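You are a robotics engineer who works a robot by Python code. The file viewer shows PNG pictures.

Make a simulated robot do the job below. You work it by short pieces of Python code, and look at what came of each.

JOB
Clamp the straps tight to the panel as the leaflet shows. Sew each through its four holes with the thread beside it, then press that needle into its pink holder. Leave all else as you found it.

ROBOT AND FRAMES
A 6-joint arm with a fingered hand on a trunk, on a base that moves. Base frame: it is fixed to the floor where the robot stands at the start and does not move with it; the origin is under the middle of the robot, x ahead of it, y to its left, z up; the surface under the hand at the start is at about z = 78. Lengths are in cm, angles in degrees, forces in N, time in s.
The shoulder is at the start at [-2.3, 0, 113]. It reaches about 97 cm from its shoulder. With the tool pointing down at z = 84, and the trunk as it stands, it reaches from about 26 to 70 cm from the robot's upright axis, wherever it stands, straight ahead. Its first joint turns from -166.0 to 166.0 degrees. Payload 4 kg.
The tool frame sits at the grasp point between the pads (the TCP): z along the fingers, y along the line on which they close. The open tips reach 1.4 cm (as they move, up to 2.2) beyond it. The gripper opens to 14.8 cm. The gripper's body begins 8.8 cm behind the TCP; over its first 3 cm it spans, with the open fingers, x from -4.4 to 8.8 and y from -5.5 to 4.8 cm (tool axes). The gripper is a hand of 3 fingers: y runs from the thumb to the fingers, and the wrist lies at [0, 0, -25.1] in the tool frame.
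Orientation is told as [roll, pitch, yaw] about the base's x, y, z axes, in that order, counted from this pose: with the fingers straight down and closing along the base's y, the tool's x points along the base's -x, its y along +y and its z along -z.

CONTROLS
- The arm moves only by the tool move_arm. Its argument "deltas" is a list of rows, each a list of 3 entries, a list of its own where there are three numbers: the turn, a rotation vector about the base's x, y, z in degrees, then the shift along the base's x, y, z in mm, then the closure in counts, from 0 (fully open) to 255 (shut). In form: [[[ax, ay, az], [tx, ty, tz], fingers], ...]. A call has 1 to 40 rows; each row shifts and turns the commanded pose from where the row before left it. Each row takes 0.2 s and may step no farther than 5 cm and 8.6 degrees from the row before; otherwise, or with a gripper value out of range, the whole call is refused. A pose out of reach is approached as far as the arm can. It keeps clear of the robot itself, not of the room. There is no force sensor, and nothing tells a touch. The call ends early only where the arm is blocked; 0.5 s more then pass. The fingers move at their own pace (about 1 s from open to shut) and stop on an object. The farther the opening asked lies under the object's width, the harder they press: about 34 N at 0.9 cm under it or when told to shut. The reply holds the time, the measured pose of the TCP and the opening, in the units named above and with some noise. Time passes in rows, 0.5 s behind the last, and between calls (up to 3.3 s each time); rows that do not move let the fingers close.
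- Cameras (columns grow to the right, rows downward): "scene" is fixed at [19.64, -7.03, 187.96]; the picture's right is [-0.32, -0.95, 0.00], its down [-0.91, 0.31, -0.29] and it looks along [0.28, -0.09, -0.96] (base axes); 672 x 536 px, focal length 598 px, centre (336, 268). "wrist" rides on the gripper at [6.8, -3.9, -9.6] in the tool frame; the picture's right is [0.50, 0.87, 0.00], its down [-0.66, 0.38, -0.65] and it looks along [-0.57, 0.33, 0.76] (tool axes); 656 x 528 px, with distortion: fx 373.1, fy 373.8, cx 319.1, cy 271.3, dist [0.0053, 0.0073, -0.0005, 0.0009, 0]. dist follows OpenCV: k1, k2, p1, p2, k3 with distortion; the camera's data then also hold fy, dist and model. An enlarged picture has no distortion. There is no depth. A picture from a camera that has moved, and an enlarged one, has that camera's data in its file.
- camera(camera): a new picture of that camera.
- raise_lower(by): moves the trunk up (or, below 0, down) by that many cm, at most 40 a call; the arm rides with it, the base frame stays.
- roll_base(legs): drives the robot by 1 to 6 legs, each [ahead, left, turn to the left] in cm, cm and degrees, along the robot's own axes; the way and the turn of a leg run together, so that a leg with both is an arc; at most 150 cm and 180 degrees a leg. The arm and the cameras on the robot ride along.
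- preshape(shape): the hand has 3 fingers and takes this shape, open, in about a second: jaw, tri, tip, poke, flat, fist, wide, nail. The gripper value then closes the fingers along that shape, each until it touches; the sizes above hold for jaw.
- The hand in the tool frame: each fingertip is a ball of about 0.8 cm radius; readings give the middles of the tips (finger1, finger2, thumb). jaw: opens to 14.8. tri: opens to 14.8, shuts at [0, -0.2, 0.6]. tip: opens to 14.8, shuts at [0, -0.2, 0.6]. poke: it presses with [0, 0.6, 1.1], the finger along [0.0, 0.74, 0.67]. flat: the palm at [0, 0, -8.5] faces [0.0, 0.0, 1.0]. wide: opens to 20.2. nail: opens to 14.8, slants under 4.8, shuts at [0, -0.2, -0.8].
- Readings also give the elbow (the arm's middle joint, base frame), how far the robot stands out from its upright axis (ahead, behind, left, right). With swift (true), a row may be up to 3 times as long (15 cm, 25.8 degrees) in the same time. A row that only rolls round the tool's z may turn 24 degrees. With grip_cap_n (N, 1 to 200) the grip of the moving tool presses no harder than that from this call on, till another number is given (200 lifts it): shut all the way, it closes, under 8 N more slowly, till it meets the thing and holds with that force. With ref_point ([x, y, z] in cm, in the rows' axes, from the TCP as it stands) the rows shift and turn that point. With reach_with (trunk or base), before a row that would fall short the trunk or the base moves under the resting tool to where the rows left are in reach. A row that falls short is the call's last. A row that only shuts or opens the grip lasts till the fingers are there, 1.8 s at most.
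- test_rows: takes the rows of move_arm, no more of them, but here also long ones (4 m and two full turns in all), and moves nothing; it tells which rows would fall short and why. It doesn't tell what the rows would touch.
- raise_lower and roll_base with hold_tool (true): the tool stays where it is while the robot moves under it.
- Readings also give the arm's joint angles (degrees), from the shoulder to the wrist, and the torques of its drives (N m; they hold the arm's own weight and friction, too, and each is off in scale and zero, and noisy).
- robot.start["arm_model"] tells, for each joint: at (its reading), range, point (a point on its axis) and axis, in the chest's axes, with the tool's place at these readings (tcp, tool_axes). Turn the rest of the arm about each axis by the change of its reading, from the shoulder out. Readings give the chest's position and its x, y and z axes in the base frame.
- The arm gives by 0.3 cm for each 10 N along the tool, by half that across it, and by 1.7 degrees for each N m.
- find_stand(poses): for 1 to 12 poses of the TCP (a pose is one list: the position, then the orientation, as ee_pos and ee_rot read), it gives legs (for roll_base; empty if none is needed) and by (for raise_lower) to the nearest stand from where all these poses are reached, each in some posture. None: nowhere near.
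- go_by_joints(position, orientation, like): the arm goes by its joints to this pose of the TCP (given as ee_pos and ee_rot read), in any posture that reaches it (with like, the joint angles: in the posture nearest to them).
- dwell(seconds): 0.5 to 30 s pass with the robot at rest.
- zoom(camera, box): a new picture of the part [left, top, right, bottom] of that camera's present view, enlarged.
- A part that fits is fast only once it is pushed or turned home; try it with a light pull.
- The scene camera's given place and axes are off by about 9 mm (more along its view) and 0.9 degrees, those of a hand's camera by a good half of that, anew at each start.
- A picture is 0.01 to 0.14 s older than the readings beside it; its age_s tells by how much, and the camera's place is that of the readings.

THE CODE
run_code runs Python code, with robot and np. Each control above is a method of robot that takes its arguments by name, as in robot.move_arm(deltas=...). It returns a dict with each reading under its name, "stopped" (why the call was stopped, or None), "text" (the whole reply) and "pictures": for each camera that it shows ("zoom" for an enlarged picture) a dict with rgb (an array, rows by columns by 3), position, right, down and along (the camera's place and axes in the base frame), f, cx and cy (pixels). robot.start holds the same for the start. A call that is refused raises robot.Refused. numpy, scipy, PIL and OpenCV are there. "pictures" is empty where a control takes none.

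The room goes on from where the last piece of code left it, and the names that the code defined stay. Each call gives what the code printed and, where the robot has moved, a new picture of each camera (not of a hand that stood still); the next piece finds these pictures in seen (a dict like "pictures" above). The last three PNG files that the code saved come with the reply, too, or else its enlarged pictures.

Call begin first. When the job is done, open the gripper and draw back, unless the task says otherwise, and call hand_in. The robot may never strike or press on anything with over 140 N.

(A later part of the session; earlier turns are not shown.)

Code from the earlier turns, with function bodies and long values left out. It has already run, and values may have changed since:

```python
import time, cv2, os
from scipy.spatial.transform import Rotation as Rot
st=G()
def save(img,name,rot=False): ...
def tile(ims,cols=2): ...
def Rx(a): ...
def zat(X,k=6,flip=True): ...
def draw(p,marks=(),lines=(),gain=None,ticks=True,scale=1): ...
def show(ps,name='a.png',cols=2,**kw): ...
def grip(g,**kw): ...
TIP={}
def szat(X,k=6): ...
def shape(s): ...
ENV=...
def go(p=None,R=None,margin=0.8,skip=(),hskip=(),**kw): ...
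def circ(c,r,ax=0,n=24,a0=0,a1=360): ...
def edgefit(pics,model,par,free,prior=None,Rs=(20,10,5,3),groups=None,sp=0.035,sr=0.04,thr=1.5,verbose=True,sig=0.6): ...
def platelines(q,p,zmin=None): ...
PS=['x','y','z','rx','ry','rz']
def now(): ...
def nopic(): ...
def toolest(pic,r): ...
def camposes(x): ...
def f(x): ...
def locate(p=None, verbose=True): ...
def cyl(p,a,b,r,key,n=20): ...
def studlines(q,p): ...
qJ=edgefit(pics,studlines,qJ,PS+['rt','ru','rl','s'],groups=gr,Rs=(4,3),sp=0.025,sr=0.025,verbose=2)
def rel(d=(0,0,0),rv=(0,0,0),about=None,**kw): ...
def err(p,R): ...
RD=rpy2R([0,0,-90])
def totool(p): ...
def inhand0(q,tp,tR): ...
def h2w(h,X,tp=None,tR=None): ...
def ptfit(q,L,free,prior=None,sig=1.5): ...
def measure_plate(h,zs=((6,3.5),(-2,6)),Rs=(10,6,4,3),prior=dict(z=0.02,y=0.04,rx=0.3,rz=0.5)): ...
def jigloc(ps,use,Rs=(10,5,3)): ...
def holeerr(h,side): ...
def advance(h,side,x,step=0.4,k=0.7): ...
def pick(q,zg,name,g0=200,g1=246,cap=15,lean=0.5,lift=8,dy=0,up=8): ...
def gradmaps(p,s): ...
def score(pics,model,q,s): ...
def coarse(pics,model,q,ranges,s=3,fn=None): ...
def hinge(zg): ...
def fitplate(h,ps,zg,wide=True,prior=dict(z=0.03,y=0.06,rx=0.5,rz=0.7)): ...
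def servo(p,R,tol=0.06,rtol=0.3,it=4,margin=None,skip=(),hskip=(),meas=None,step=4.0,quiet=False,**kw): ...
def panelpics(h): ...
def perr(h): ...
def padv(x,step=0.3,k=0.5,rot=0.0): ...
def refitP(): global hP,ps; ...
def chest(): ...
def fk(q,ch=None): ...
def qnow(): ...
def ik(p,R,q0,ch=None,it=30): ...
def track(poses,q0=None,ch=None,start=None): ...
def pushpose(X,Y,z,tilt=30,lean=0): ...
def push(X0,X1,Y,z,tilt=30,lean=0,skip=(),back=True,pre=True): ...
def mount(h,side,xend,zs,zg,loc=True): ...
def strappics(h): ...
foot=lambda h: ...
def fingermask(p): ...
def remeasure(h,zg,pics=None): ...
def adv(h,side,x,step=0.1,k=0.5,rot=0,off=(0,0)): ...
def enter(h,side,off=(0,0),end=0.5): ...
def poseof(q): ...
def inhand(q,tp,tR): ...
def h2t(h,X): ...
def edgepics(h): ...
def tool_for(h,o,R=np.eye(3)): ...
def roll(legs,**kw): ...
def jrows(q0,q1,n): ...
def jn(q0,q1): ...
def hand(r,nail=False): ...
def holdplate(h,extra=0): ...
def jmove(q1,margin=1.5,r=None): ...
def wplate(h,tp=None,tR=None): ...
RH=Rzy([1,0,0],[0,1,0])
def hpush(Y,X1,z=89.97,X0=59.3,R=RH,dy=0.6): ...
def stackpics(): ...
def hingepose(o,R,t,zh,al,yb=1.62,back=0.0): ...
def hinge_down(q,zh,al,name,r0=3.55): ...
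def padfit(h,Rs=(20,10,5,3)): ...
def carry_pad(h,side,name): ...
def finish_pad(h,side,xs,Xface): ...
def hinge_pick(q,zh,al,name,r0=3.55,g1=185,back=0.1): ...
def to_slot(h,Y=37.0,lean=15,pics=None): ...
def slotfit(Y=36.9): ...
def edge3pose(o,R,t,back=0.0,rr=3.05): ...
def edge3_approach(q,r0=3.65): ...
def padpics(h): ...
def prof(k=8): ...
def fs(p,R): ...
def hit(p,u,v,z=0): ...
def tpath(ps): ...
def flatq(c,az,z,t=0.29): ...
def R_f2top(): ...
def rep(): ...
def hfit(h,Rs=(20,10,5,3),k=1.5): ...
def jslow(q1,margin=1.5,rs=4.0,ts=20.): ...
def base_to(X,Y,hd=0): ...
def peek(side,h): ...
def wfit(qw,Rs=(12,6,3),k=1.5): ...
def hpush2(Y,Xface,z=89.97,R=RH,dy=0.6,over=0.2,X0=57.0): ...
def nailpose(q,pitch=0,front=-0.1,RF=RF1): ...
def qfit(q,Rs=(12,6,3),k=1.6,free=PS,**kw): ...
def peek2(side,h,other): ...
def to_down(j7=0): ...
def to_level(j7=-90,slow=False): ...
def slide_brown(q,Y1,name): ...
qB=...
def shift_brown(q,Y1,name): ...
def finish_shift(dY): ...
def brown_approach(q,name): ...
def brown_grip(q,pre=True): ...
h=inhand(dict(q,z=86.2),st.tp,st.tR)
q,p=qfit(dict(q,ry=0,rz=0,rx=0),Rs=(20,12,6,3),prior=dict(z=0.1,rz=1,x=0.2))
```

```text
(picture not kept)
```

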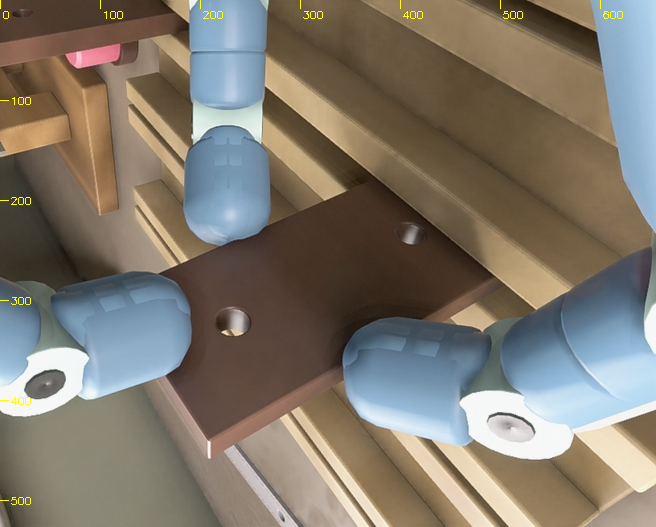

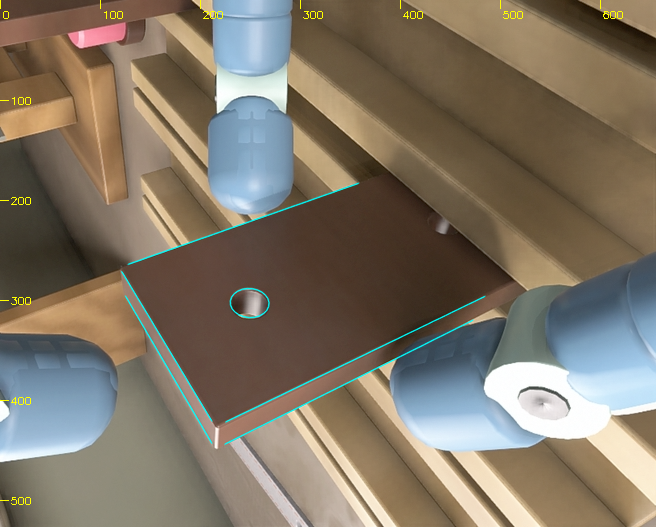

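```python
nopic()
def hcoarse(h,rng=0.3):
    p=fingermask(totool(zat(h2w(h,[0,0,-2.5]),1.5))); a=np.arange(-rng,rng+.01,.1)
    return coarse([p],platelines,dict(h,id='h%f'%time.time()),dict(x=a,y=a,z=a[::2]))
def hfit(h,Rs=(20,10,5,3),k=1.5,prior=dict(rz=2,ry=3,rx=3,x=0.3,y=0.3,z=0.3)):
    p=fingermask(totool(zat(h2w(h,[0,0,-2.5]),k))); h=dict(h,id='h%f'%time.time()); h=edgefit([p],platelines,h,PS,Rs=Rs,prior=prior); o,R=poseof(h)
    print('tips in plate',((st.tips@RD.T-o)@R).round(2).tolist(),'w',st.last['grip_width']); return h,p
def brown_grip(q,pre=True):
    q=dict(q,rz=0.5,rx=0,ry=0,x=(q['x']+50.2)/2); pt,Rt=nailpose(q,pitch=2.5,front=-0.72); pt=pt+[0,0,0.03]
    if pre: servo(pt-Rt[:,2]*1.2,Rt,tol=0.08,step=0.4,it=2)
    servo(pt,Rt,tol=0.06,step=0.3,it=4); q,p=qfit(q,prior=dict(rz=0.3,rx=0.3,z=0.1,x=0.1,ry=1))
    grip(195,grip_cap_n=6); robot.dwell(seconds=1); now(); print(st.tips.tolist(),st.last['grip_width'])
    h=inhand(q,st.tp,st.tR); h['zlo']=-4.4; h,p=hfit(hcoarse(h),(10,5,3)); h['zlo']=-5.4
    rel([0,0,0.9],step=0.3); now(); h,p=hfit(hcoarse(h),(10,5,3)); robot.dwell(seconds=3); now(); h,p=hfit(h,(5,3)); print(h2w(h,[0,0,-6.8]))
    save(draw(p,lines=platelines(h,p),gain=1.3),'a.png'); return h
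h=brown_grip(q,False)
```

```text
servo 4 at [50.87 36.58 85.05] err [ 0.01 -0.    0.  ] [-0.2   0.03 -0.07] w 5.96
x=50.265(0.022) y=36.475(0.014) z=85.616(0.007) rx=0.225(0.127) ry=-0.004(0.221) rz=0.956(0.222) | n [182] med [0.6]
tips [[0.54, 0.18, 3.18], [0.33, -3.12, -2.48], [0.37, 3.28, -2.42]]
[[2.41, 1.4, -0.74], [-2.4, 1.52, -0.82], [-0.02, -3.04, -0.85]] 4.52
x=0.117(0.014) y=0.405(0.017) z=1.051(0.030) rx=0.422(0.170) ry=-2.074(0.256) rz=1.126(0.316) | n [138] med [0.4]
tips in plate [[0.49, -0.1, 2.35], [0.03, -2.63, -1.72], [0.11, 2.5, -1.98]] w 4.52
x=-0.088(0.010) y=0.181(0.017) z=1.170(0.026) rx=1.239(0.135) ry=-2.045(0.189) rz=1.600(0.228) | n [145] med [0.4]
tips in plate [[0.36, -0.07, 2.07], [0.08, -2.76, -1.63], [0.28, 2.41, -1.72]] w 4.4
x=-0.045(0.010) y=0.178(0.017) z=1.196(0.026) rx=1.459(0.137) ry=-2.193(0.186) rz=1.547(0.228) | n [143] med [0.5]
tips in plate [[0.47, -0.12, 2.31], [0.12, -2.7, -1.68], [0.45, 2.28, -1.77]] w 4.41
[49.998 36.944 79.489]
at 1960 s; pictures: scene, wrist, z.png, a.png
```

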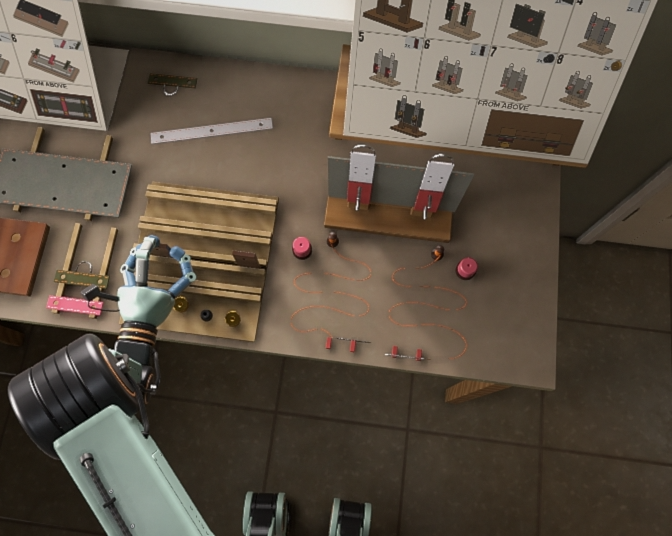

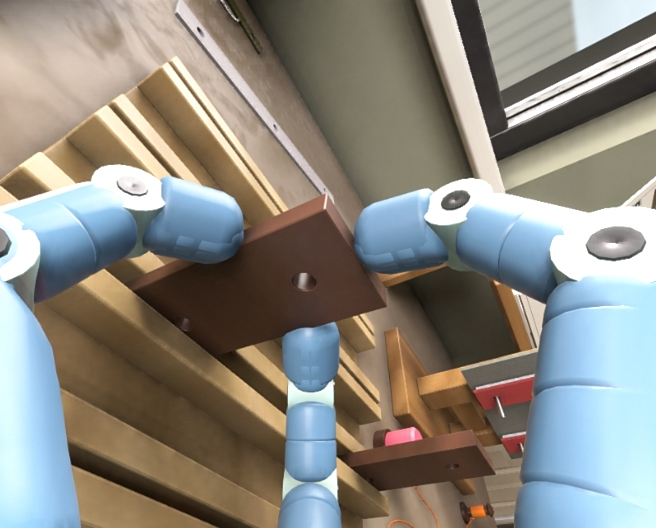

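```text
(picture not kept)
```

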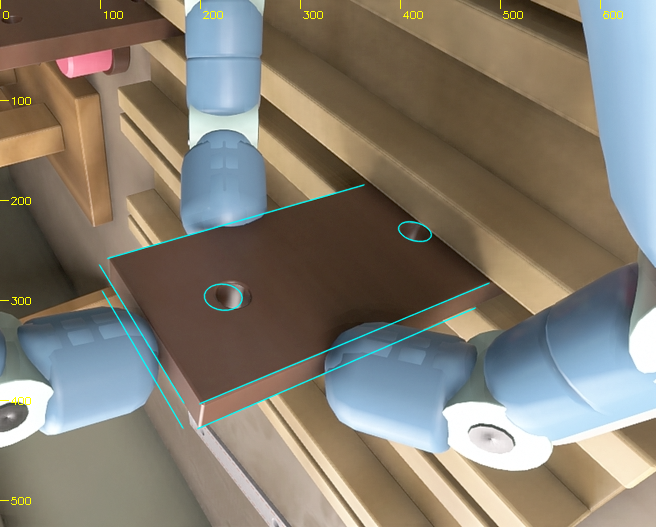

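```python
nopic()
p=fingermask(totool(zat(h2w(h,[0,0,-2.5]),1.5)))
L=[(p,[0,2,1.8],(203,404)),(p,[0.72,2,1.8],(202,426)),(p,[0,-2,1.8],(109,259)),(p,[0,0,0],(233,296)),(p,[0,0,-5],(417,232))]
h=ptfit(h,L,PS); h,p=hfit(h,(4,3))
def wrep(h): print('foot',h2w(h,[0,0,-6.8]).round(2),'hole',h2w(h,[0,0,0]).round(2),Rot.from_matrix(poseof(wplate(h))[1]).as_euler('xyz',degrees=True).round(1))
wrep(h)
for i in range(2):
    rel([0.2,0,0],step=0.1); now(); h,p=hfit(h,(6,3)); wrep(h)
save(draw(p,lines=platelines(h,p),gain=1.3),'a.png')
```

```text
x=-0.096(0.032) y=-0.133(0.059) z=1.011(0.080) rx=0.647(0.338) ry=-2.948(0.600) rz=0.625(1.034) [ 0. -1. -1.  1.  1.  0.  1. -1. -1. -0.]
x=-0.111(0.009) y=-0.113(0.015) z=1.030(0.023) rx=0.893(0.120) ry=-2.941(0.167) rz=-0.001(0.233) | n [168] med [0.4]
tips in plate [[0.36, -0.04, 2.6], [0.03, -2.59, -1.41], [0.23, 2.41, -1.45]] w 4.41
foot [50.25 36.79 79.2 ] hole [49.91 36.65 85.99] [ 1.1 -2.9  1. ]
x=-0.119(0.009) y=-0.138(0.015) z=0.988(0.023) rx=1.598(0.121) ry=-1.706(0.174) rz=-0.635(0.239) | n [168] med [0.4]
tips in plate [[0.22, -0.01, 2.49], [0.05, -2.59, -1.35], [0.19, 2.4, -1.45]] w 4.42
foot [50.31 36.81 79.13] hole [50.13 36.6  85.92] [ 1.8 -1.6  0.3]
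x=-0.124(0.009) y=-0.123(0.015) z=0.963(0.023) rx=1.254(0.120) ry=-0.635(0.181) rz=-0.773(0.244) | n [168] med [0.4]
tips in plate [[0.15, -0.04, 2.48], [0.06, -2.6, -1.37], [0.13, 2.58, -1.4]] w 4.43
foot [50.28 36.77 78.97] hole [50.22 36.6  85.77] [ 1.4 -0.6  0.1]
at 1967 s; pictures: scene, wrist, z.png, a.png
```

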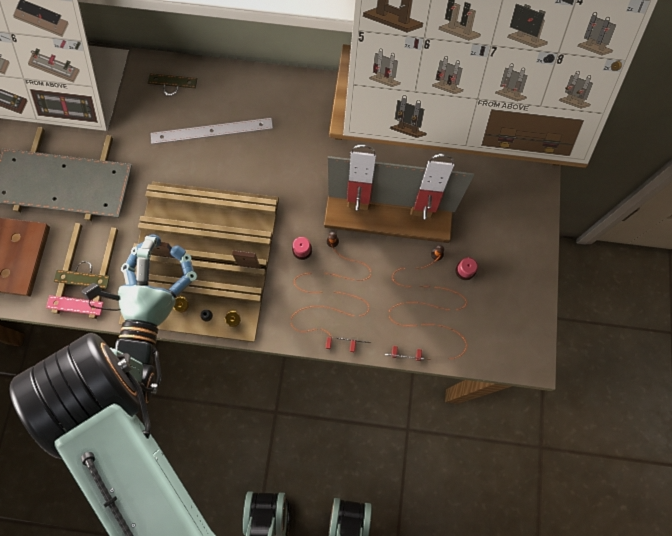

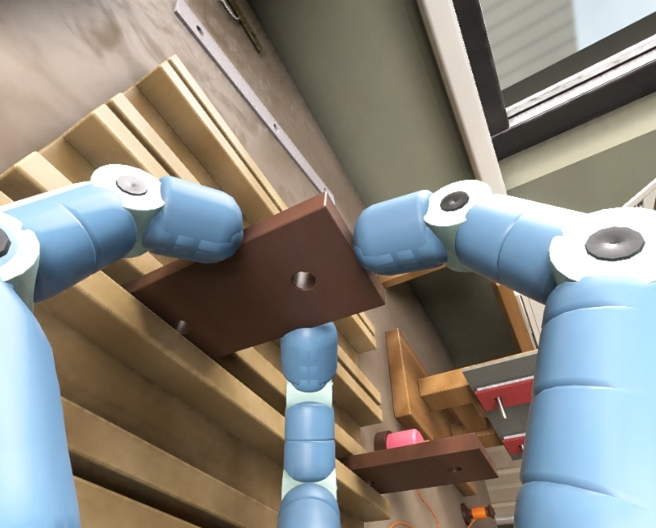

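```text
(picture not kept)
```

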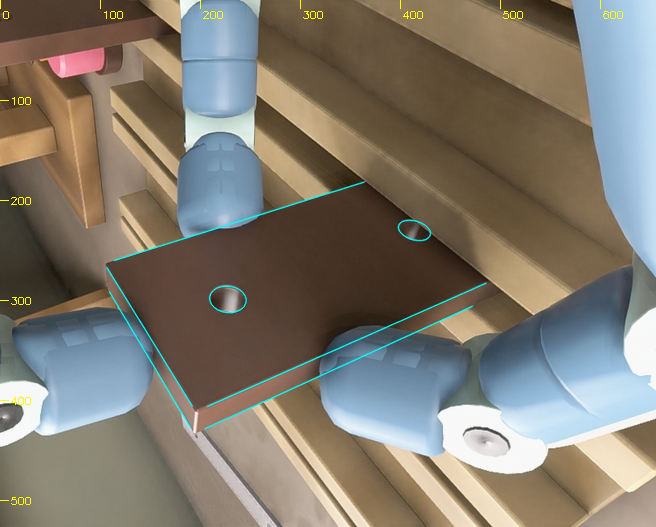

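```python
nopic()
rel([-0.1,0,0.9],step=0.3); now(); h,p=hfit(h,(8,4,3)); wrep(h)
rel([0,0,1.3],step=0.3); now(); h.pop('zlo'); h,p=hfit(h,(8,4,3)); wrep(h)
robot.dwell(seconds=3); now(); h,p=hfit(h,(5,3)); wrep(h)
save(draw(p,lines=platelines(h,p),gain=1.3),'a.png')
```

```text
x=-0.114(0.009) y=-0.118(0.015) z=0.942(0.023) rx=1.254(0.117) ry=0.100(0.180) rz=-0.754(0.236) | n [169] med [0.4]
tips in plate [[0.09, -0.04, 2.47], [0.05, -2.59, -1.38], [0.13, 2.58, -1.41]] w 4.42
foot [50.23 36.74 79.86] hole [50.26 36.57 86.66] [1.4 0.2 0.2]
x=-0.103(0.009) y=-0.130(0.014) z=0.914(0.021) rx=1.081(0.102) ry=-0.117(0.139) rz=-1.216(0.190) | n [196] med [0.4]
tips in plate [[0.07, -0.03, 2.48], [0.04, -2.57, -1.38], [0.08, 2.6, -1.4]] w 4.42
foot [50.14 36.78 81.23] hole [50.14 36.63 88.03] [ 1.3  0.  -0.3]
x=-0.091(0.009) y=-0.126(0.014) z=0.947(0.021) rx=1.033(0.101) ry=-0.749(0.135) rz=-0.874(0.187) | n [197] med [0.3]
tips in plate [[0.04, 0.02, 2.44], [0.04, -2.56, -1.4], [-0.09, 2.53, -1.43]] w 4.42
foot [50.18 36.77 81.23] hole [50.11 36.62 88.03] [ 1.2 -0.6  0.1]
at 1979 s; pictures: scene, wrist, z.png, a.png
```

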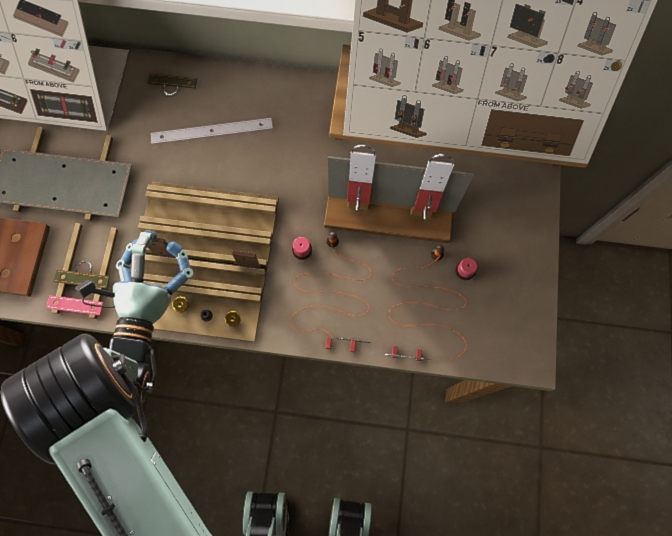

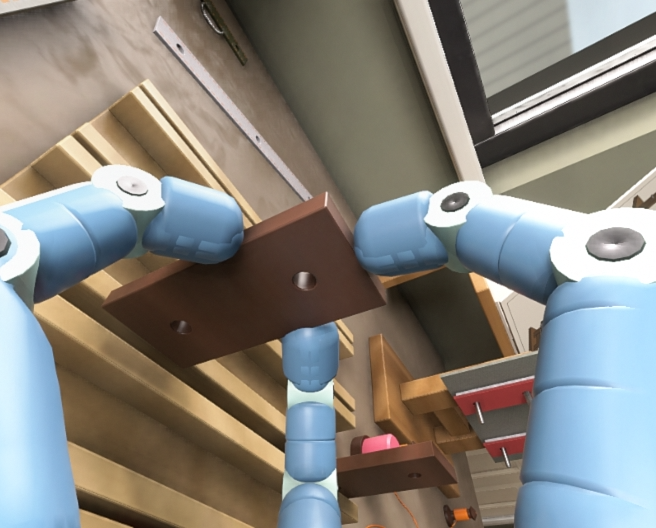

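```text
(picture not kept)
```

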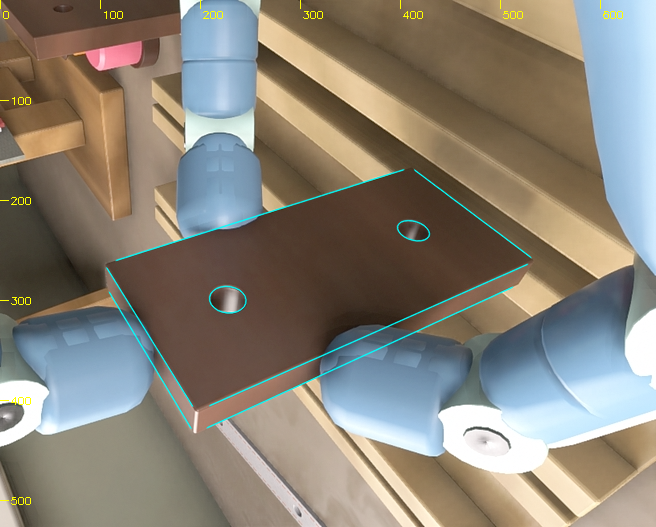

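```python
nopic()
def jigoff(other):
    p=zat(TIP[other+'U']+[1,0,-2.5],4.5); q=edgefit([p],studlines,dict(qJ,use=[other+'U',other+'L'],len=1.9),['x','y','z'],prior=dict(x=0.08,y=0.08,z=0.08),Rs=(12,6,3),verbose=False); d=poseof(q)[0]-poseof(qJ)[0]; return d,draw(p,lines=studlines(q,p))
def carry_plate(h,side,name):
    ENV.pop(name,None); holdplate(h)
    rel([0,0,97-st.tp[2]],step=1.2); now()
    pt,Rt=tool_for(h,TIP[side+'U']+[-3.0,0,0])
    go([53,pt[1],97],Rt,step=1.5,quiet=True,margin=1.5); now(); h,p=hfit(h,(10,5,3))
    pt,Rt=tool_for(h,TIP[side+'U']+[-3.0,0,0]); servo(pt,Rt,tol=0.1,margin=0.5,step=1.0,it=3)
    h,p=hfit(h,(10,5,3)); t=h['t']; adv(h,side,-t-0.9,0.4,rot=0.5); adv(h,side,-t-0.25,0.2,rot=0.4); return h
side='R'; h=carry_plate(h,side,'B0')
for i in range(3):
    now(); d,im=jigoff('L'); print(d,[e.round(2) for e in holeerr(h,side)])
s=szat(TIP[side+'U']+[0,0,-2],8); save(tile([im,draw(s,lines=[circ(TIP[side+'U'],0.195)]+platelines(wplate(h),s)[:2])]),'a.png')
```

```text
x=-0.145(0.008) y=-0.092(0.014) z=1.018(0.022) rx=0.478(0.103) ry=-1.522(0.138) rz=-0.370(0.190) | n [197] med [0.4]
tips in plate [[0.25, -0.03, 2.49], [0.07, -2.61, -1.43], [0.18, 2.55, -1.31]] w 4.46
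servo 3 at [59.07 -9.45 92.54] err [0.03 0.01 0.01] [ 0.06 -0.04  0.22] w 4.45
x=-0.127(0.009) y=-0.128(0.015) z=0.969(0.023) rx=0.484(0.110) ry=-1.211(0.140) rz=-0.643(0.203) | n [200] med [0.4]
tips in plate [[0.09, 0.07, 2.56], [0.04, -2.58, -1.4], [0.13, 2.58, -1.29]] w 4.45
holes [-1.71  0.04 -0.02] [-1.75  0.04 -0.02]
holes [-1.07 -0.1   0.12] [-1.1  -0.11  0.12]
[0. 0. 0.] [array([-1.07, -0.1 ,  0.12]), array([-1.1 , -0.11,  0.12])]
[0. 0. 0.] [array([-1.07, -0.1 ,  0.12]), array([-1.1 , -0.11,  0.12])]
[0. 0. 0.] [array([-1.07, -0.11,  0.12]), array([-1.1 , -0.11,  0.12])]
at 2006 s; pictures: scene, wrist, z.png, a.png
```

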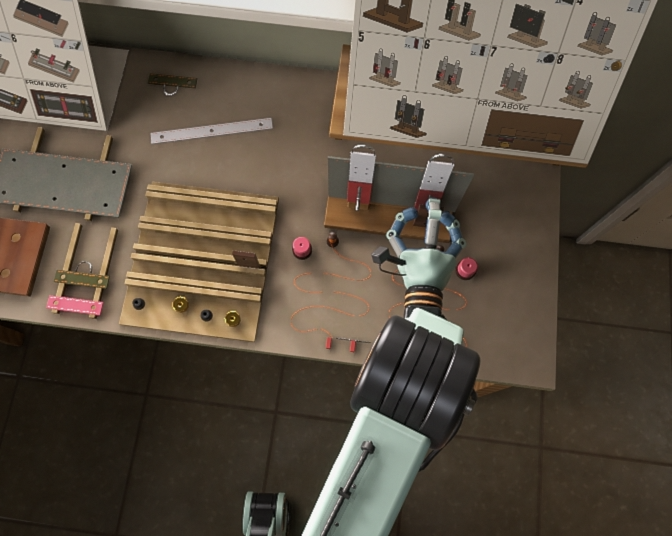

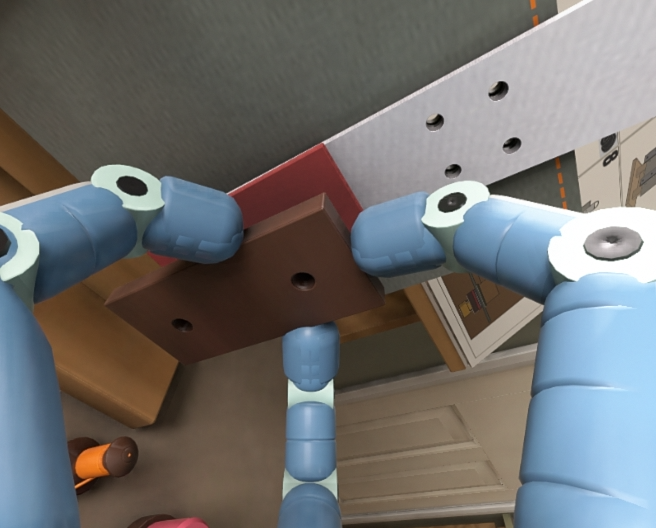

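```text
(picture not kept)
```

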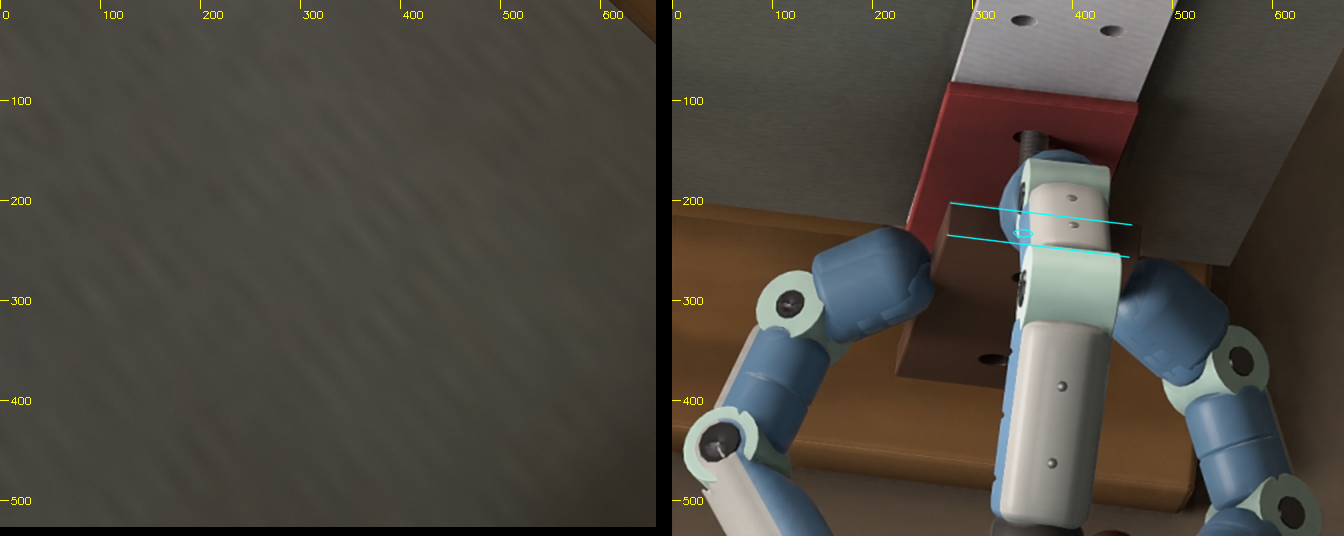

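```python
nopic()
def enter2(h,side,off=(0.04,0.08),xs=(0.15,0.35,0.6)):
    t=h['t']
    for i in range(5):
        e=adv(h,side,-t-0.12,rot=0.3,off=off)
        if e<0.06: break
    h0,p=hfit(h,(6,3))
    for x in xs:
        adv(h0,side,-t+x,off=off); h1,p=hfit(h0,(8,4,3))
        d=np.linalg.norm(h2t(h1,[0,0,0])-h2t(h0,[0,0,0])); d2=np.linalg.norm(h2t(h1,[0,0,-5])-h2t(h0,[0,0,-5])); print('moved in hand',round(d,2),round(d2,2))
        if max(d,d2)>0.2: break
    return h1,p
h,p=enter2(h,side); peek2(side,h,'L')
```

```text
holes [-0.79 -0.03 -0.02] [-0.78 -0.02 -0.02]
holes [-0.71  0.08  0.04] [-0.7   0.08  0.04]
x=-0.139(0.009) y=-0.097(0.016) z=0.995(0.023) rx=-0.306(0.117) ry=-2.450(0.143) rz=-0.259(0.195) | n [198] med [0.6]
tips in plate [[0.18, 0.13, 2.34], [-0.04, -2.71, -1.36], [0.07, 2.5, -1.31]] w 4.43
holes [-0.63  0.08  0.02] [-0.52  0.02  0.02]
x=-0.117(0.009) y=-0.116(0.015) z=0.935(0.023) rx=0.033(0.107) ry=-1.601(0.142) rz=-1.084(0.204) | n [202] med [0.5]
tips in plate [[0.08, 0.06, 2.43], [-0.05, -2.69, -1.34], [-0.01, 2.53, -1.32]] w 4.42
moved in hand 0.07 0.02
holes [-0.36  0.08  0.09] [-0.25  0.02  0.09]
x=-0.115(0.009) y=-0.120(0.014) z=0.927(0.021) rx=0.069(0.104) ry=-1.548(0.136) rz=-1.146(0.201) | n [200] med [0.4]
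tips in plate [[0.07, 0.06, 2.44], [-0.05, -2.68, -1.33], [-0.02, 2.53, -1.32]] w 4.42
moved in hand 0.08 0.02
holes [-0.17  0.17  0.09] [-0.05  0.11  0.1 ]
x=-0.120(0.009) y=-0.150(0.015) z=0.957(0.022) rx=0.422(0.108) ry=-3.278(0.134) rz=-1.200(0.200) | n [199] med [0.4]
tips in plate [[0.16, 0.0, 2.51], [0.01, -2.53, -1.36], [-0.03, 2.53, -1.3]] w 4.47
moved in hand 0.07 0.12
at 2018 s; pictures: scene, wrist, z.png, a.png
```

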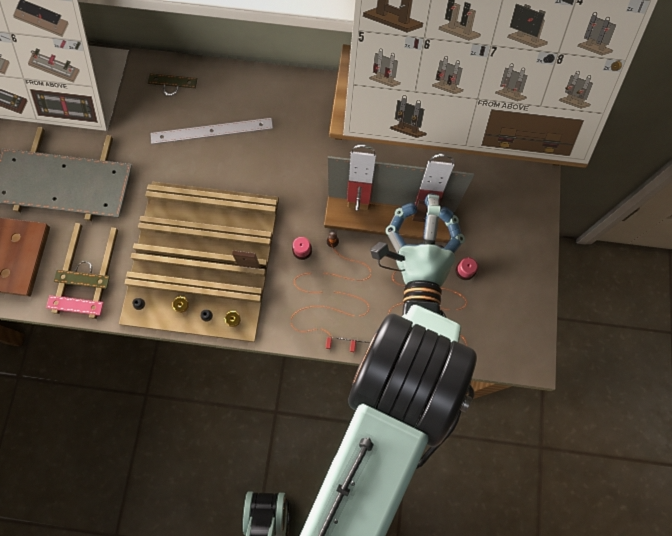

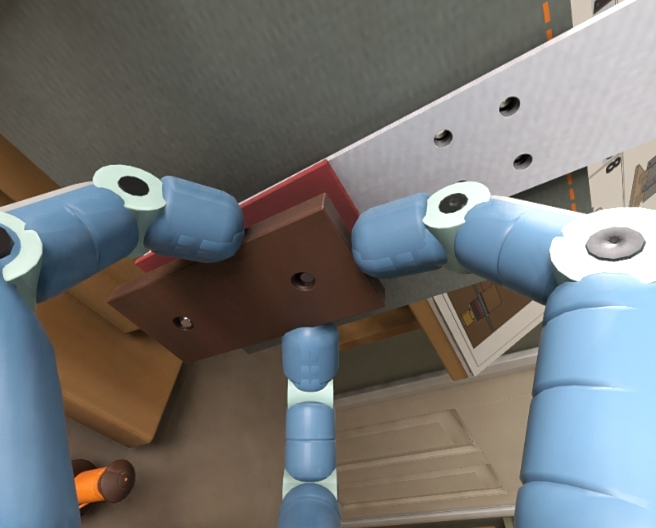

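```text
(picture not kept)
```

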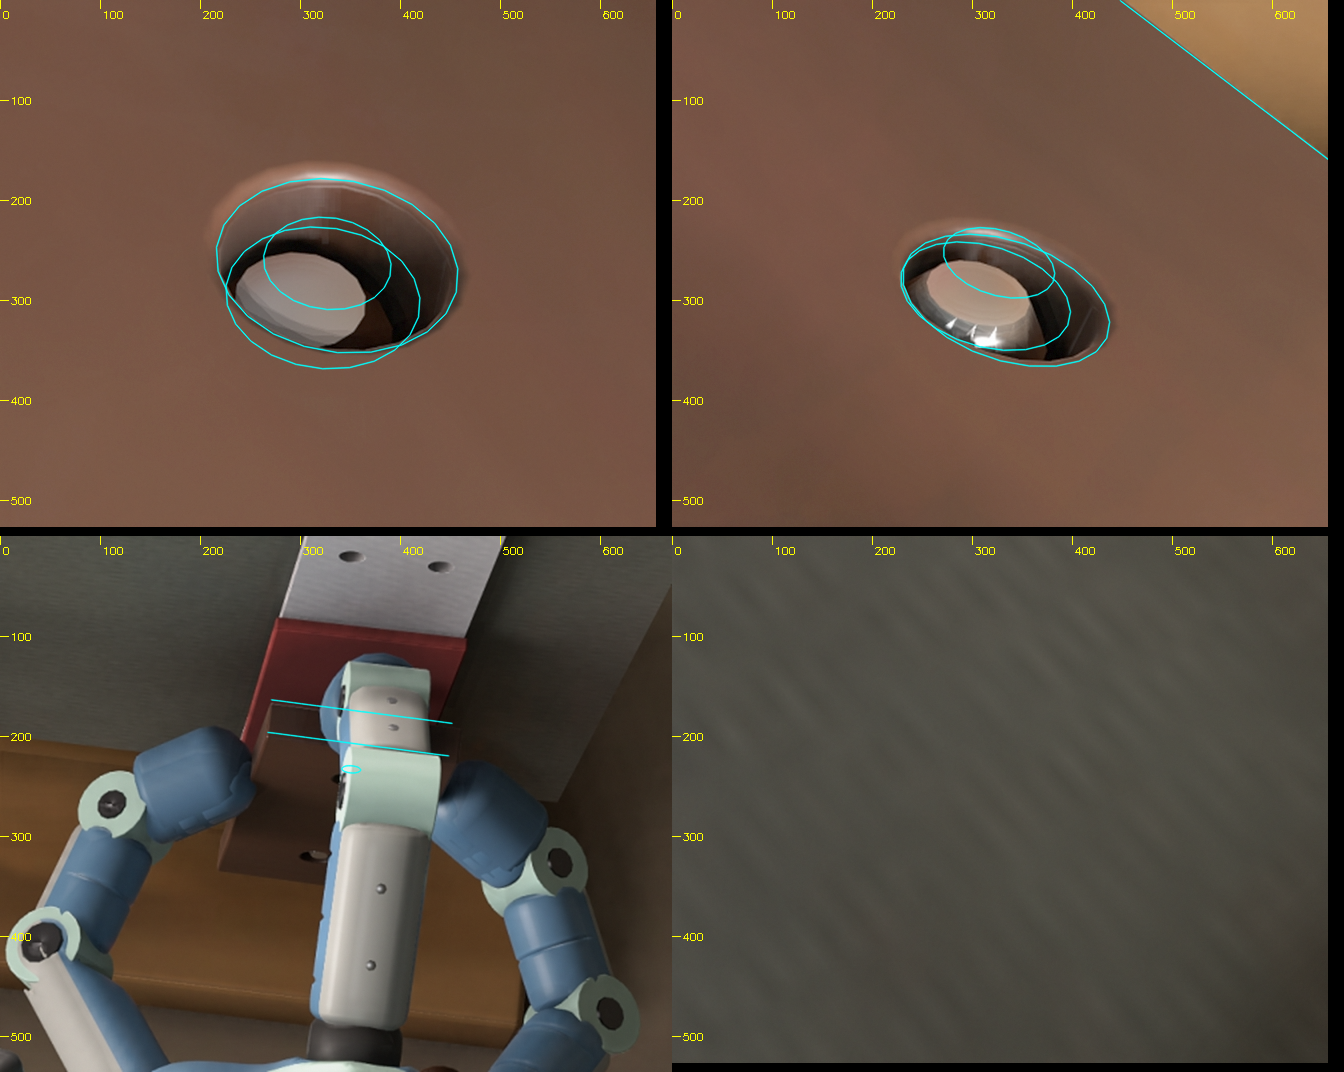

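```python
nopic()
def release_plate(h,side,end=0.5,off=(0.06,0.1)):
    for x in(0.2,end): adv(h,side,x,off=off,step=0.12)
    h2,p=hfit(h,(10,5,3))
    grip(155,grip_cap_n=15); robot.dwell(seconds=1); now(); print(st.tips.tolist()); st.held=None; qw,p=wfit(wplate(h2),Rs=(15,8,4,3))
    save(tile([draw(p,lines=platelines(qw,p)),draw(szat(TIP[side+'U']+[0,0,-2],6))]),'a.png'); return qw
qw=release_plate(h,side)
```

```text
holes [0.02 0.08 0.09] [0.2  0.08 0.1 ]
holes [0.48 0.04 0.08] [0.67 0.04 0.08]
x=-0.087(0.010) y=-0.161(0.016) z=0.899(0.024) rx=0.594(0.115) ry=-0.352(0.150) rz=0.029(0.204) | n [195] med [0.6]
tips in plate [[-0.01, -0.0, 2.47], [-0.13, -2.52, -1.33], [-0.11, 2.57, -1.37]] w 4.43
[[3.24, 1.82, -0.19], [-3.25, 1.79, -0.19], [-0.04, -3.72, -0.16]]
x=61.665(0.020) y=-9.370(0.014) z=92.455(0.009) rx=0.408(0.102) ry=-0.624(0.133) rz=-1.866(0.196) | n [238] med [0.4]
U [ 0.58 -0.01 -0.01] L [ 0.57  0.03 -0.01] tips [[0.89, 0.16, 3.94], [0.64, -3.16, -1.63], [0.51, 3.22, -1.71]]
at 2029 s; pictures: scene, wrist, z.png, a.png
```

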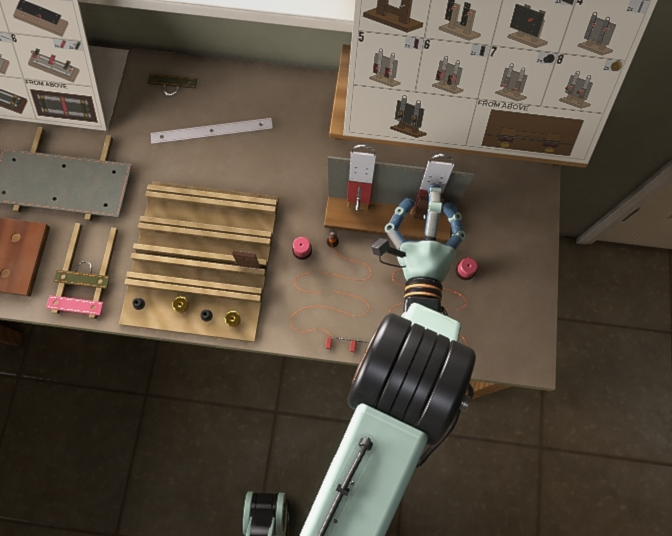

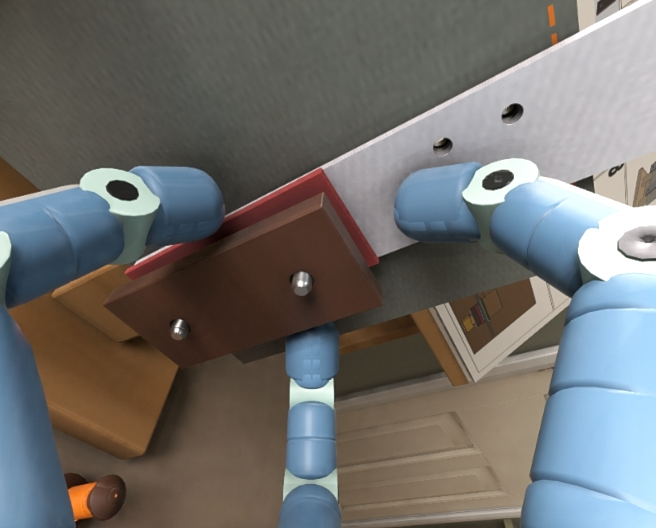

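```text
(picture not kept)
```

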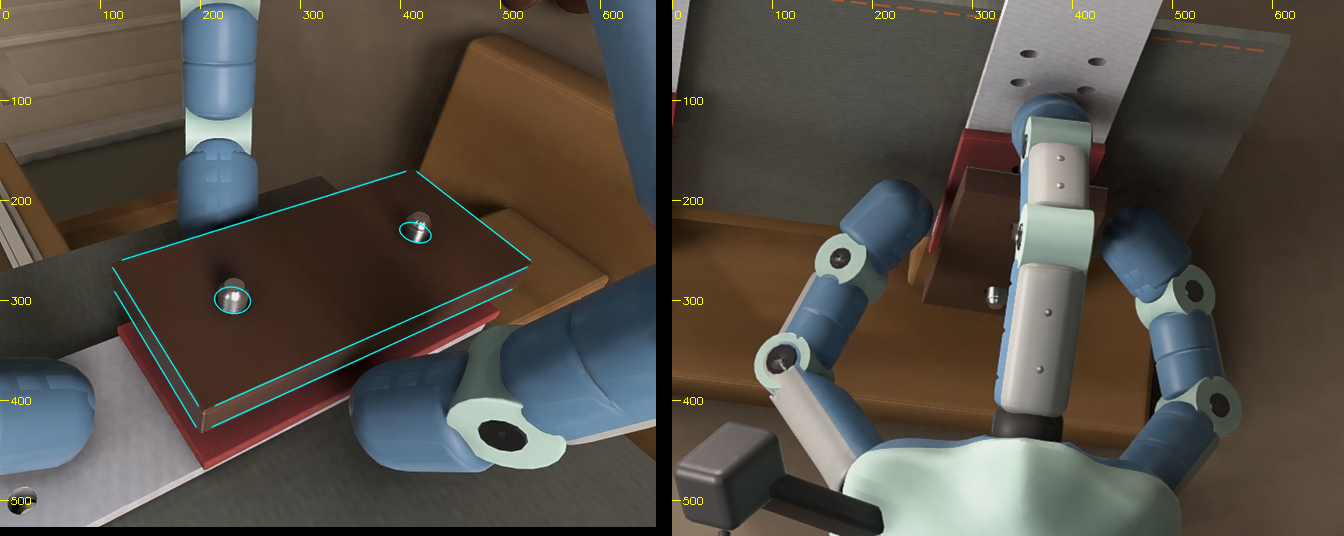

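```python
nopic()
def backoff_push(qw,side):
    o,R=poseof(qw); T=(st.tp+st.tips@st.tR.T-o)@R; dy=-(T[1,1]+T[2,1])/2
    rel([-0.2,dy,0],step=0.2); now(); rel([-0.7,0,0],step=0.25); now(); qw2,p=wfit(qw); assert poseof(qw2)[0][0]>poseof(qw)[0][0]-0.2
    rel([-0.8,0,0],step=0.25); now(); qw2,p=wfit(qw); assert poseof(qw2)[0][0]>poseof(qw)[0][0]-0.2
    rel([-4.0,0,0],step=1); shape('jaw'); grip(244)
    go([56.5,TIP[side+'U'][1]+0.5,93],Rx(60)@RH,quiet=True); hpush2(TIP[side+'U'][1],62.55,over=0.3)
    Y=TIP[side+'U'][1]; ENV['B'+side]=(np.array([62.45,Y-2.05,85.6]),np.array([63.25,Y+2.05,94.3]))
backoff_push(qw,'R'); show([szat(TIP['RU']+[2,0,1],6)])
```

```text
x=61.636(0.022) y=-9.332(0.013) z=92.464(0.009) rx=0.472(0.099) ry=-0.569(0.146) rz=-2.132(0.219) | n [236] med [0.3]
U [ 0.55  0.03 -0.  ] L [ 0.54  0.07 -0.  ] tips [[0.02, 0.16, 3.93], [-0.2, -3.15, -1.64], [-0.38, 3.23, -1.71]]
x=61.635(0.026) y=-9.484(0.015) z=92.498(0.009) rx=0.427(0.108) ry=-0.400(0.174) rz=-1.610(0.234) | n [223] med [0.5]
U [ 0.55 -0.13  0.03] L [ 0.52 -0.08  0.03] tips [[-0.84, 0.26, 3.83], [-1.09, -3.06, -1.74], [-1.2, 3.32, -1.82]]
[60.58 -8.74 90.05] [60.65 -8.92 90.02] [-0.3 -1.2 -0.9 -0.2 -0.1  0.  -0.1]
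[60.78 -8.72 90.  ] lag 0.00 [-0.1 -1.1 -0.6 -0.2  0.1 -0.  -0.1] [0.66 0.6  0.6 ]
[60.85 -8.54 90.1 ] lag 0.13 [-0.5 -1.2 -0.  -0.2 -0.  -0.  -0.1] [0.53 0.6  0.6 ]
[60.86 -8.56 90.07] lag 0.32 [-0.9 -1.9 -0.8 -1.4 -0.2  0.  -0. ] [0.61 0.62 0.59]
[60.95 -8.61 90.07] lag 0.43 [-0.5 -3.3 -0.1 -3.2  0.1  0.1 -0.1] [0.61 0.58 0.55]
[60.93 -8.65 90.05] lag 0.65 [-1.3 -4.3 -0.2 -4.4  0.2  0.1 -0.1] [0.59 0.59 0.55]
at 2065 s; pictures: scene, wrist, z.png, a.png
```

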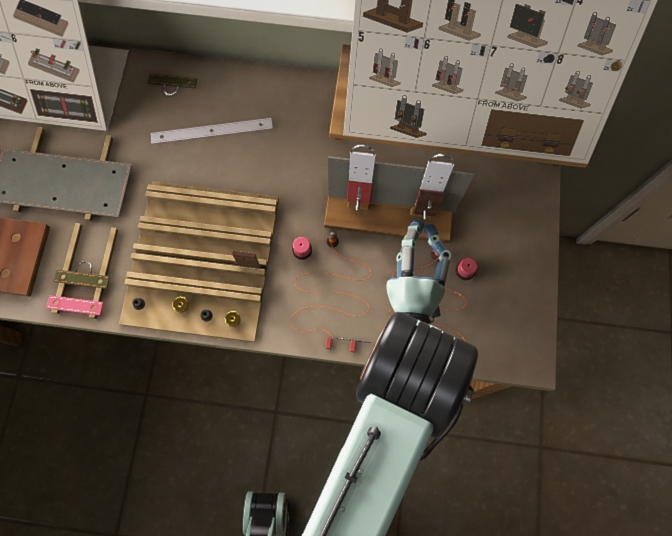

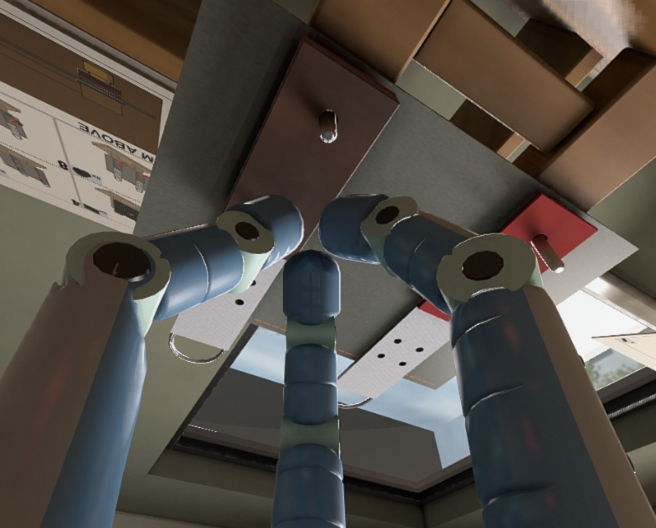

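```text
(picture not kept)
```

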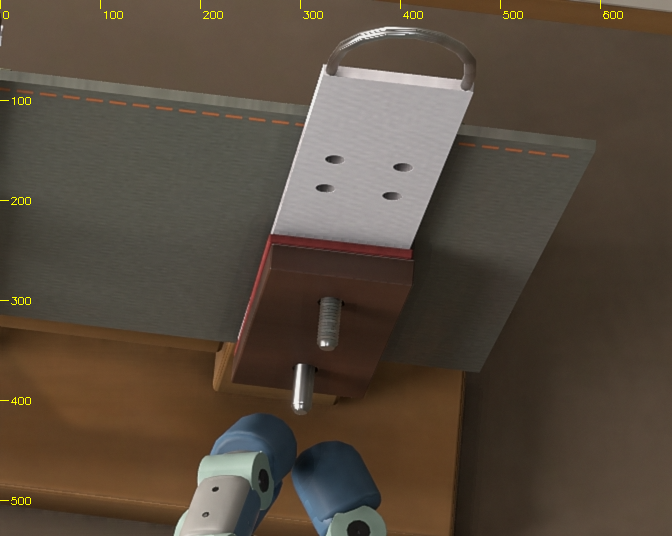

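```python
nopic()
to_down(0)
PG=slide_brown(qB[1],36.3,'B1'); PG=shift_brown(qB[1],36.3,'B1')
qBn=finish_shift(15.0); ENV['B1']=(np.array([50.1,qBn['y']-2,79]),np.array([51,qBn['y']+2,87.4]))
```

```text
t 2072.3 W [ 54.69   7.25 104.  ] [ 50.3 -84.5 -48.5] w 0.66 J [0, 32, 134, 0, -80, -86]
t 2075.5 W [ 42.89   6.86 105.01] [ 13.9 -12.8 -46.1] w 0.66 J [0, 5, 120, 0, 30, -43]
t 2077.5 W [ 36.4    6.7  101.98] [  0.8  -0.2 -88.2] w 0.66 J [0, 8, 119, 0, 45, 1]
[(4.47, 'rails', 'f1tip'), (6.27, 'rack', 'f1tip'), (6.7, 'holdL', 'f2tip')]
servo 1 at [50.72 21.21 89.87] err [0.07 0.06 0.08] [-0.03 -0.01  0.07] w 2.82
servo 3 at [50.79 21.21 89.72] err [0.   0.06 0.03] [ 0.01 -0.02  0.1 ] w 2.82
servo 2 at [50.69 21.3  86.61] err [ 0.1  -0.03 -0.16] [-0.02  0.01  0.1 ] w 2.82
0.74 [[0.56, 0.73, 0.36], [-0.67, 0.67, 0.45], [0.05, -1.16, 0.66]]
[50.829 28.599 87.048]
[50.665 36.367 87.05 ]
[[2.11, 1.23, 0.61], [-2.08, 1.21, 0.55], [0.01, -2.54, 0.6]]
x=50.241(0.007) y=36.225(0.014) z=85.572(0.032) ry=-0.088(0.074) t=0.724(0.005) | n [194] med [0.2]
at 2112 s; pictures: scene, wrist, z.png, b.png
```

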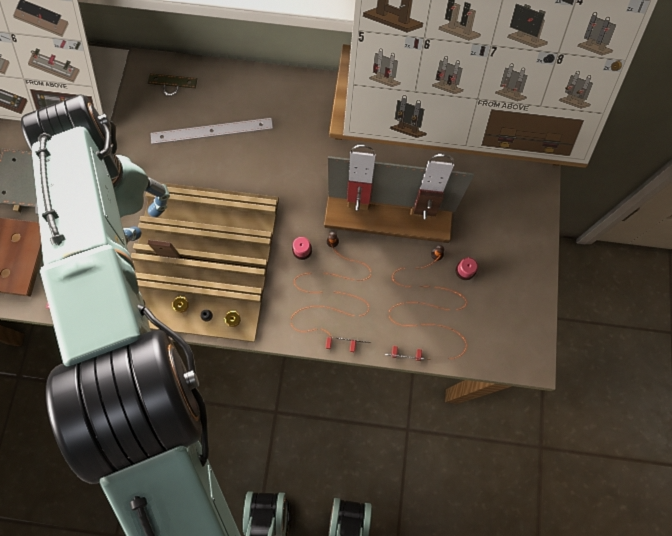

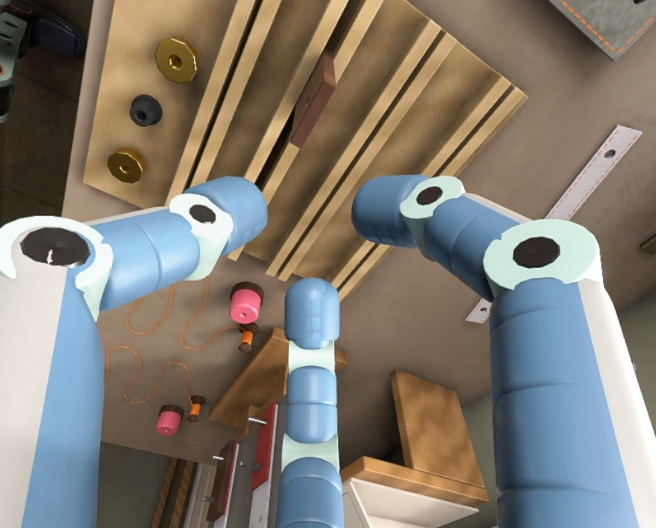

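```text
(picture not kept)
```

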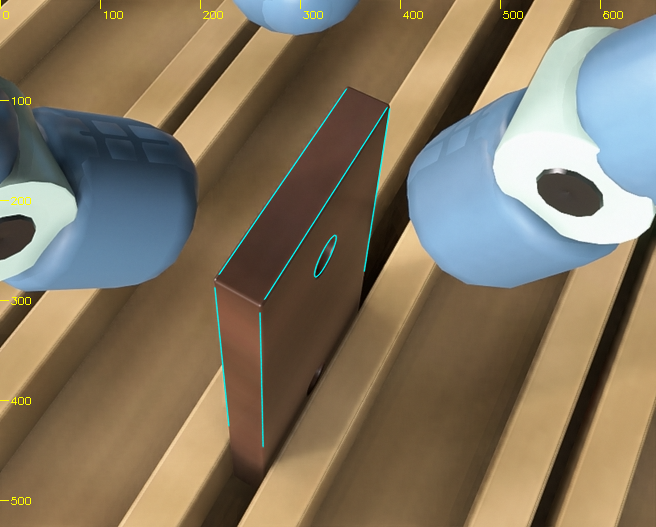

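```python
nopic()
hB_good=dict(h)
q=brown_approach(qBn,'B1')
q=dict(q,rz=0.5,rx=0,ry=0,x=(q['x']+50.25)/2); pt,Rt=nailpose(q,pitch=2.5,front=-0.68); pt=pt+[0,0,0.03]
servo(pt-Rt[:,2]*1.2,Rt,tol=0.08,step=0.4,it=2); servo(pt,Rt,tol=0.06,step=0.3,it=4); q,p=qfit(q,prior=dict(rz=0.3,rx=0.3,z=0.1,x=0.1,ry=1))
grip(195,grip_cap_n=6); robot.dwell(seconds=1); now(); print(st.tips.tolist(),st.last['grip_width'])
rel([0.15,0,0.9],step=0.3); now(); h=dict(hB_good,zlo=-5.4); h,p=hfit(hcoarse(h,0.2),(8,5,3)); wrep(h); robot.dwell(seconds=3); now(); h,p=hfit(h,(5,3)); wrep(h)
save(draw(p,lines=platelines(h,p),gain=1.3),'a.png')
```

```text
t 2119.0 W [ 42.21   7.05 104.66] [  16.2    4.5 -102.8] w 3.36 J [0, 5, 119, 0, 32, 16]
t 2121.9 W [ 53.86   7.1  103.44] [ 85.7   0.  -88.3] w 3.36 J [0, 32, 135, 0, -80, 0]
[(0.75, 'rails', 'f22'), (1.01, 'N1', 'palm'), (1.17, 'C1', 'palm'), (2.09, 'rack', 'palm')] [(0.92, 'rails', 'f22'), (1.41, 'N1', 'f21'), (1.62, 'C1', 'palm'), (2.26, 'rack', 'palm')]
servo 1 at [48.8  36.29 85.14] err [ 0.05 -0.06 -0.01] [-0.13 -0.07 -0.06] w 5.75
x=50.334(0.026) y=36.135(0.014) z=85.648(0.007) rx=0.047(0.139) ry=-0.037(0.259) rz=0.641(0.239) | n [177] med [0.2]
tips [[-1.51, 0.24, 3.17], [-1.96, -3.01, -2.38], [-1.9, 3.42, -2.33]]
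servo 2 at [49.79 36.18 85.15] err [-0.02 -0.04 -0.02] [0.   0.19 0.21] w 5.75
servo 4 at [50.9  36.08 85.1 ] err [ 0.07  0.06 -0.02] [0.02 0.16 0.18] w 5.75
x=50.270(0.021) y=36.159(0.013) z=85.653(0.006) rx=0.264(0.123) ry=0.085(0.216) rz=0.934(0.223) | n [183] med [0.4]
tips [[0.55, 0.0, 3.13], [0.26, -3.28, -2.42], [0.32, 3.15, -2.41]]
[[2.47, 1.42, -0.89], [-2.52, 1.57, -0.87], [-0.05, -3.11, -0.86]] 4.6
x=0.048(0.009) y=0.134(0.014) z=0.990(0.023) rx=0.570(0.127) ry=-1.130(0.181) rz=0.424(0.243) | n [170] med [0.5]
tips in plate [[0.1, 0.08, 2.51], [-0.01, -2.66, -1.52], [0.11, 2.43, -1.68]] w 4.56
foot [50.25 36.   79.37] hole [50.11 35.94 86.17] [ 0.5 -1.2  1.1]
x=0.007(0.009) y=0.144(0.014) z=0.969(0.022) rx=0.838(0.120) ry=-0.807(0.173) rz=0.293(0.234) | n [170] med [0.5]
tips in plate [[0.22, 0.01, 2.53], [0.0, -2.49, -1.52], [0.07, 2.6, -1.78]] w 4.49
foot [50.24 36.07 79.36] hole [50.13 35.98 86.16] [ 0.8 -0.9  1. ]
at 2154 s; pictures: scene, wrist, z.png, b.png, a.png
```

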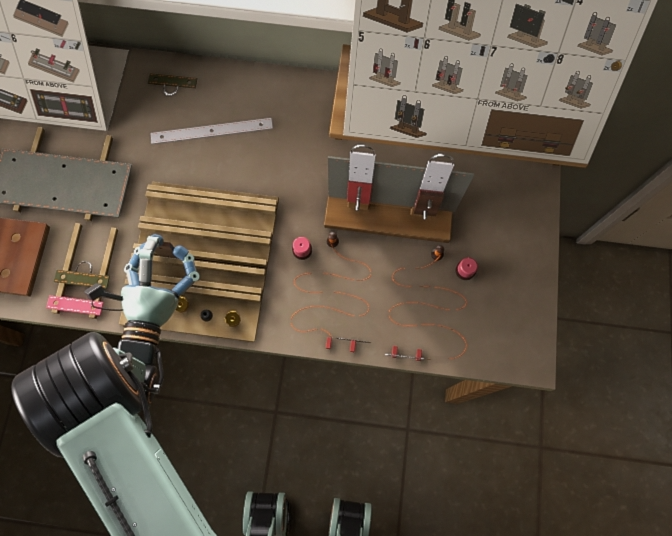

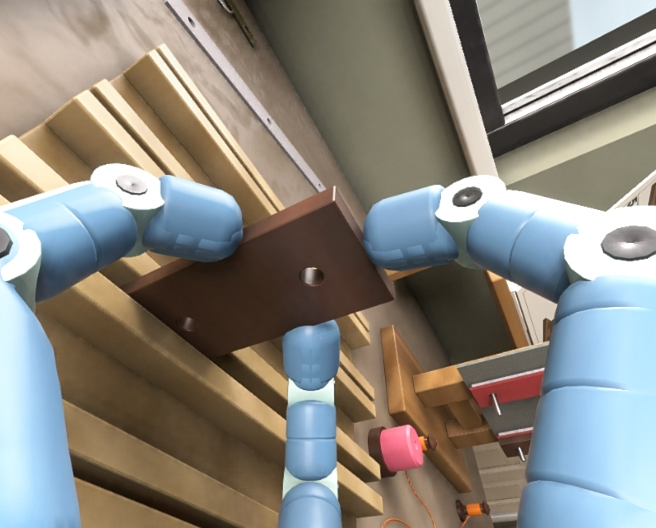

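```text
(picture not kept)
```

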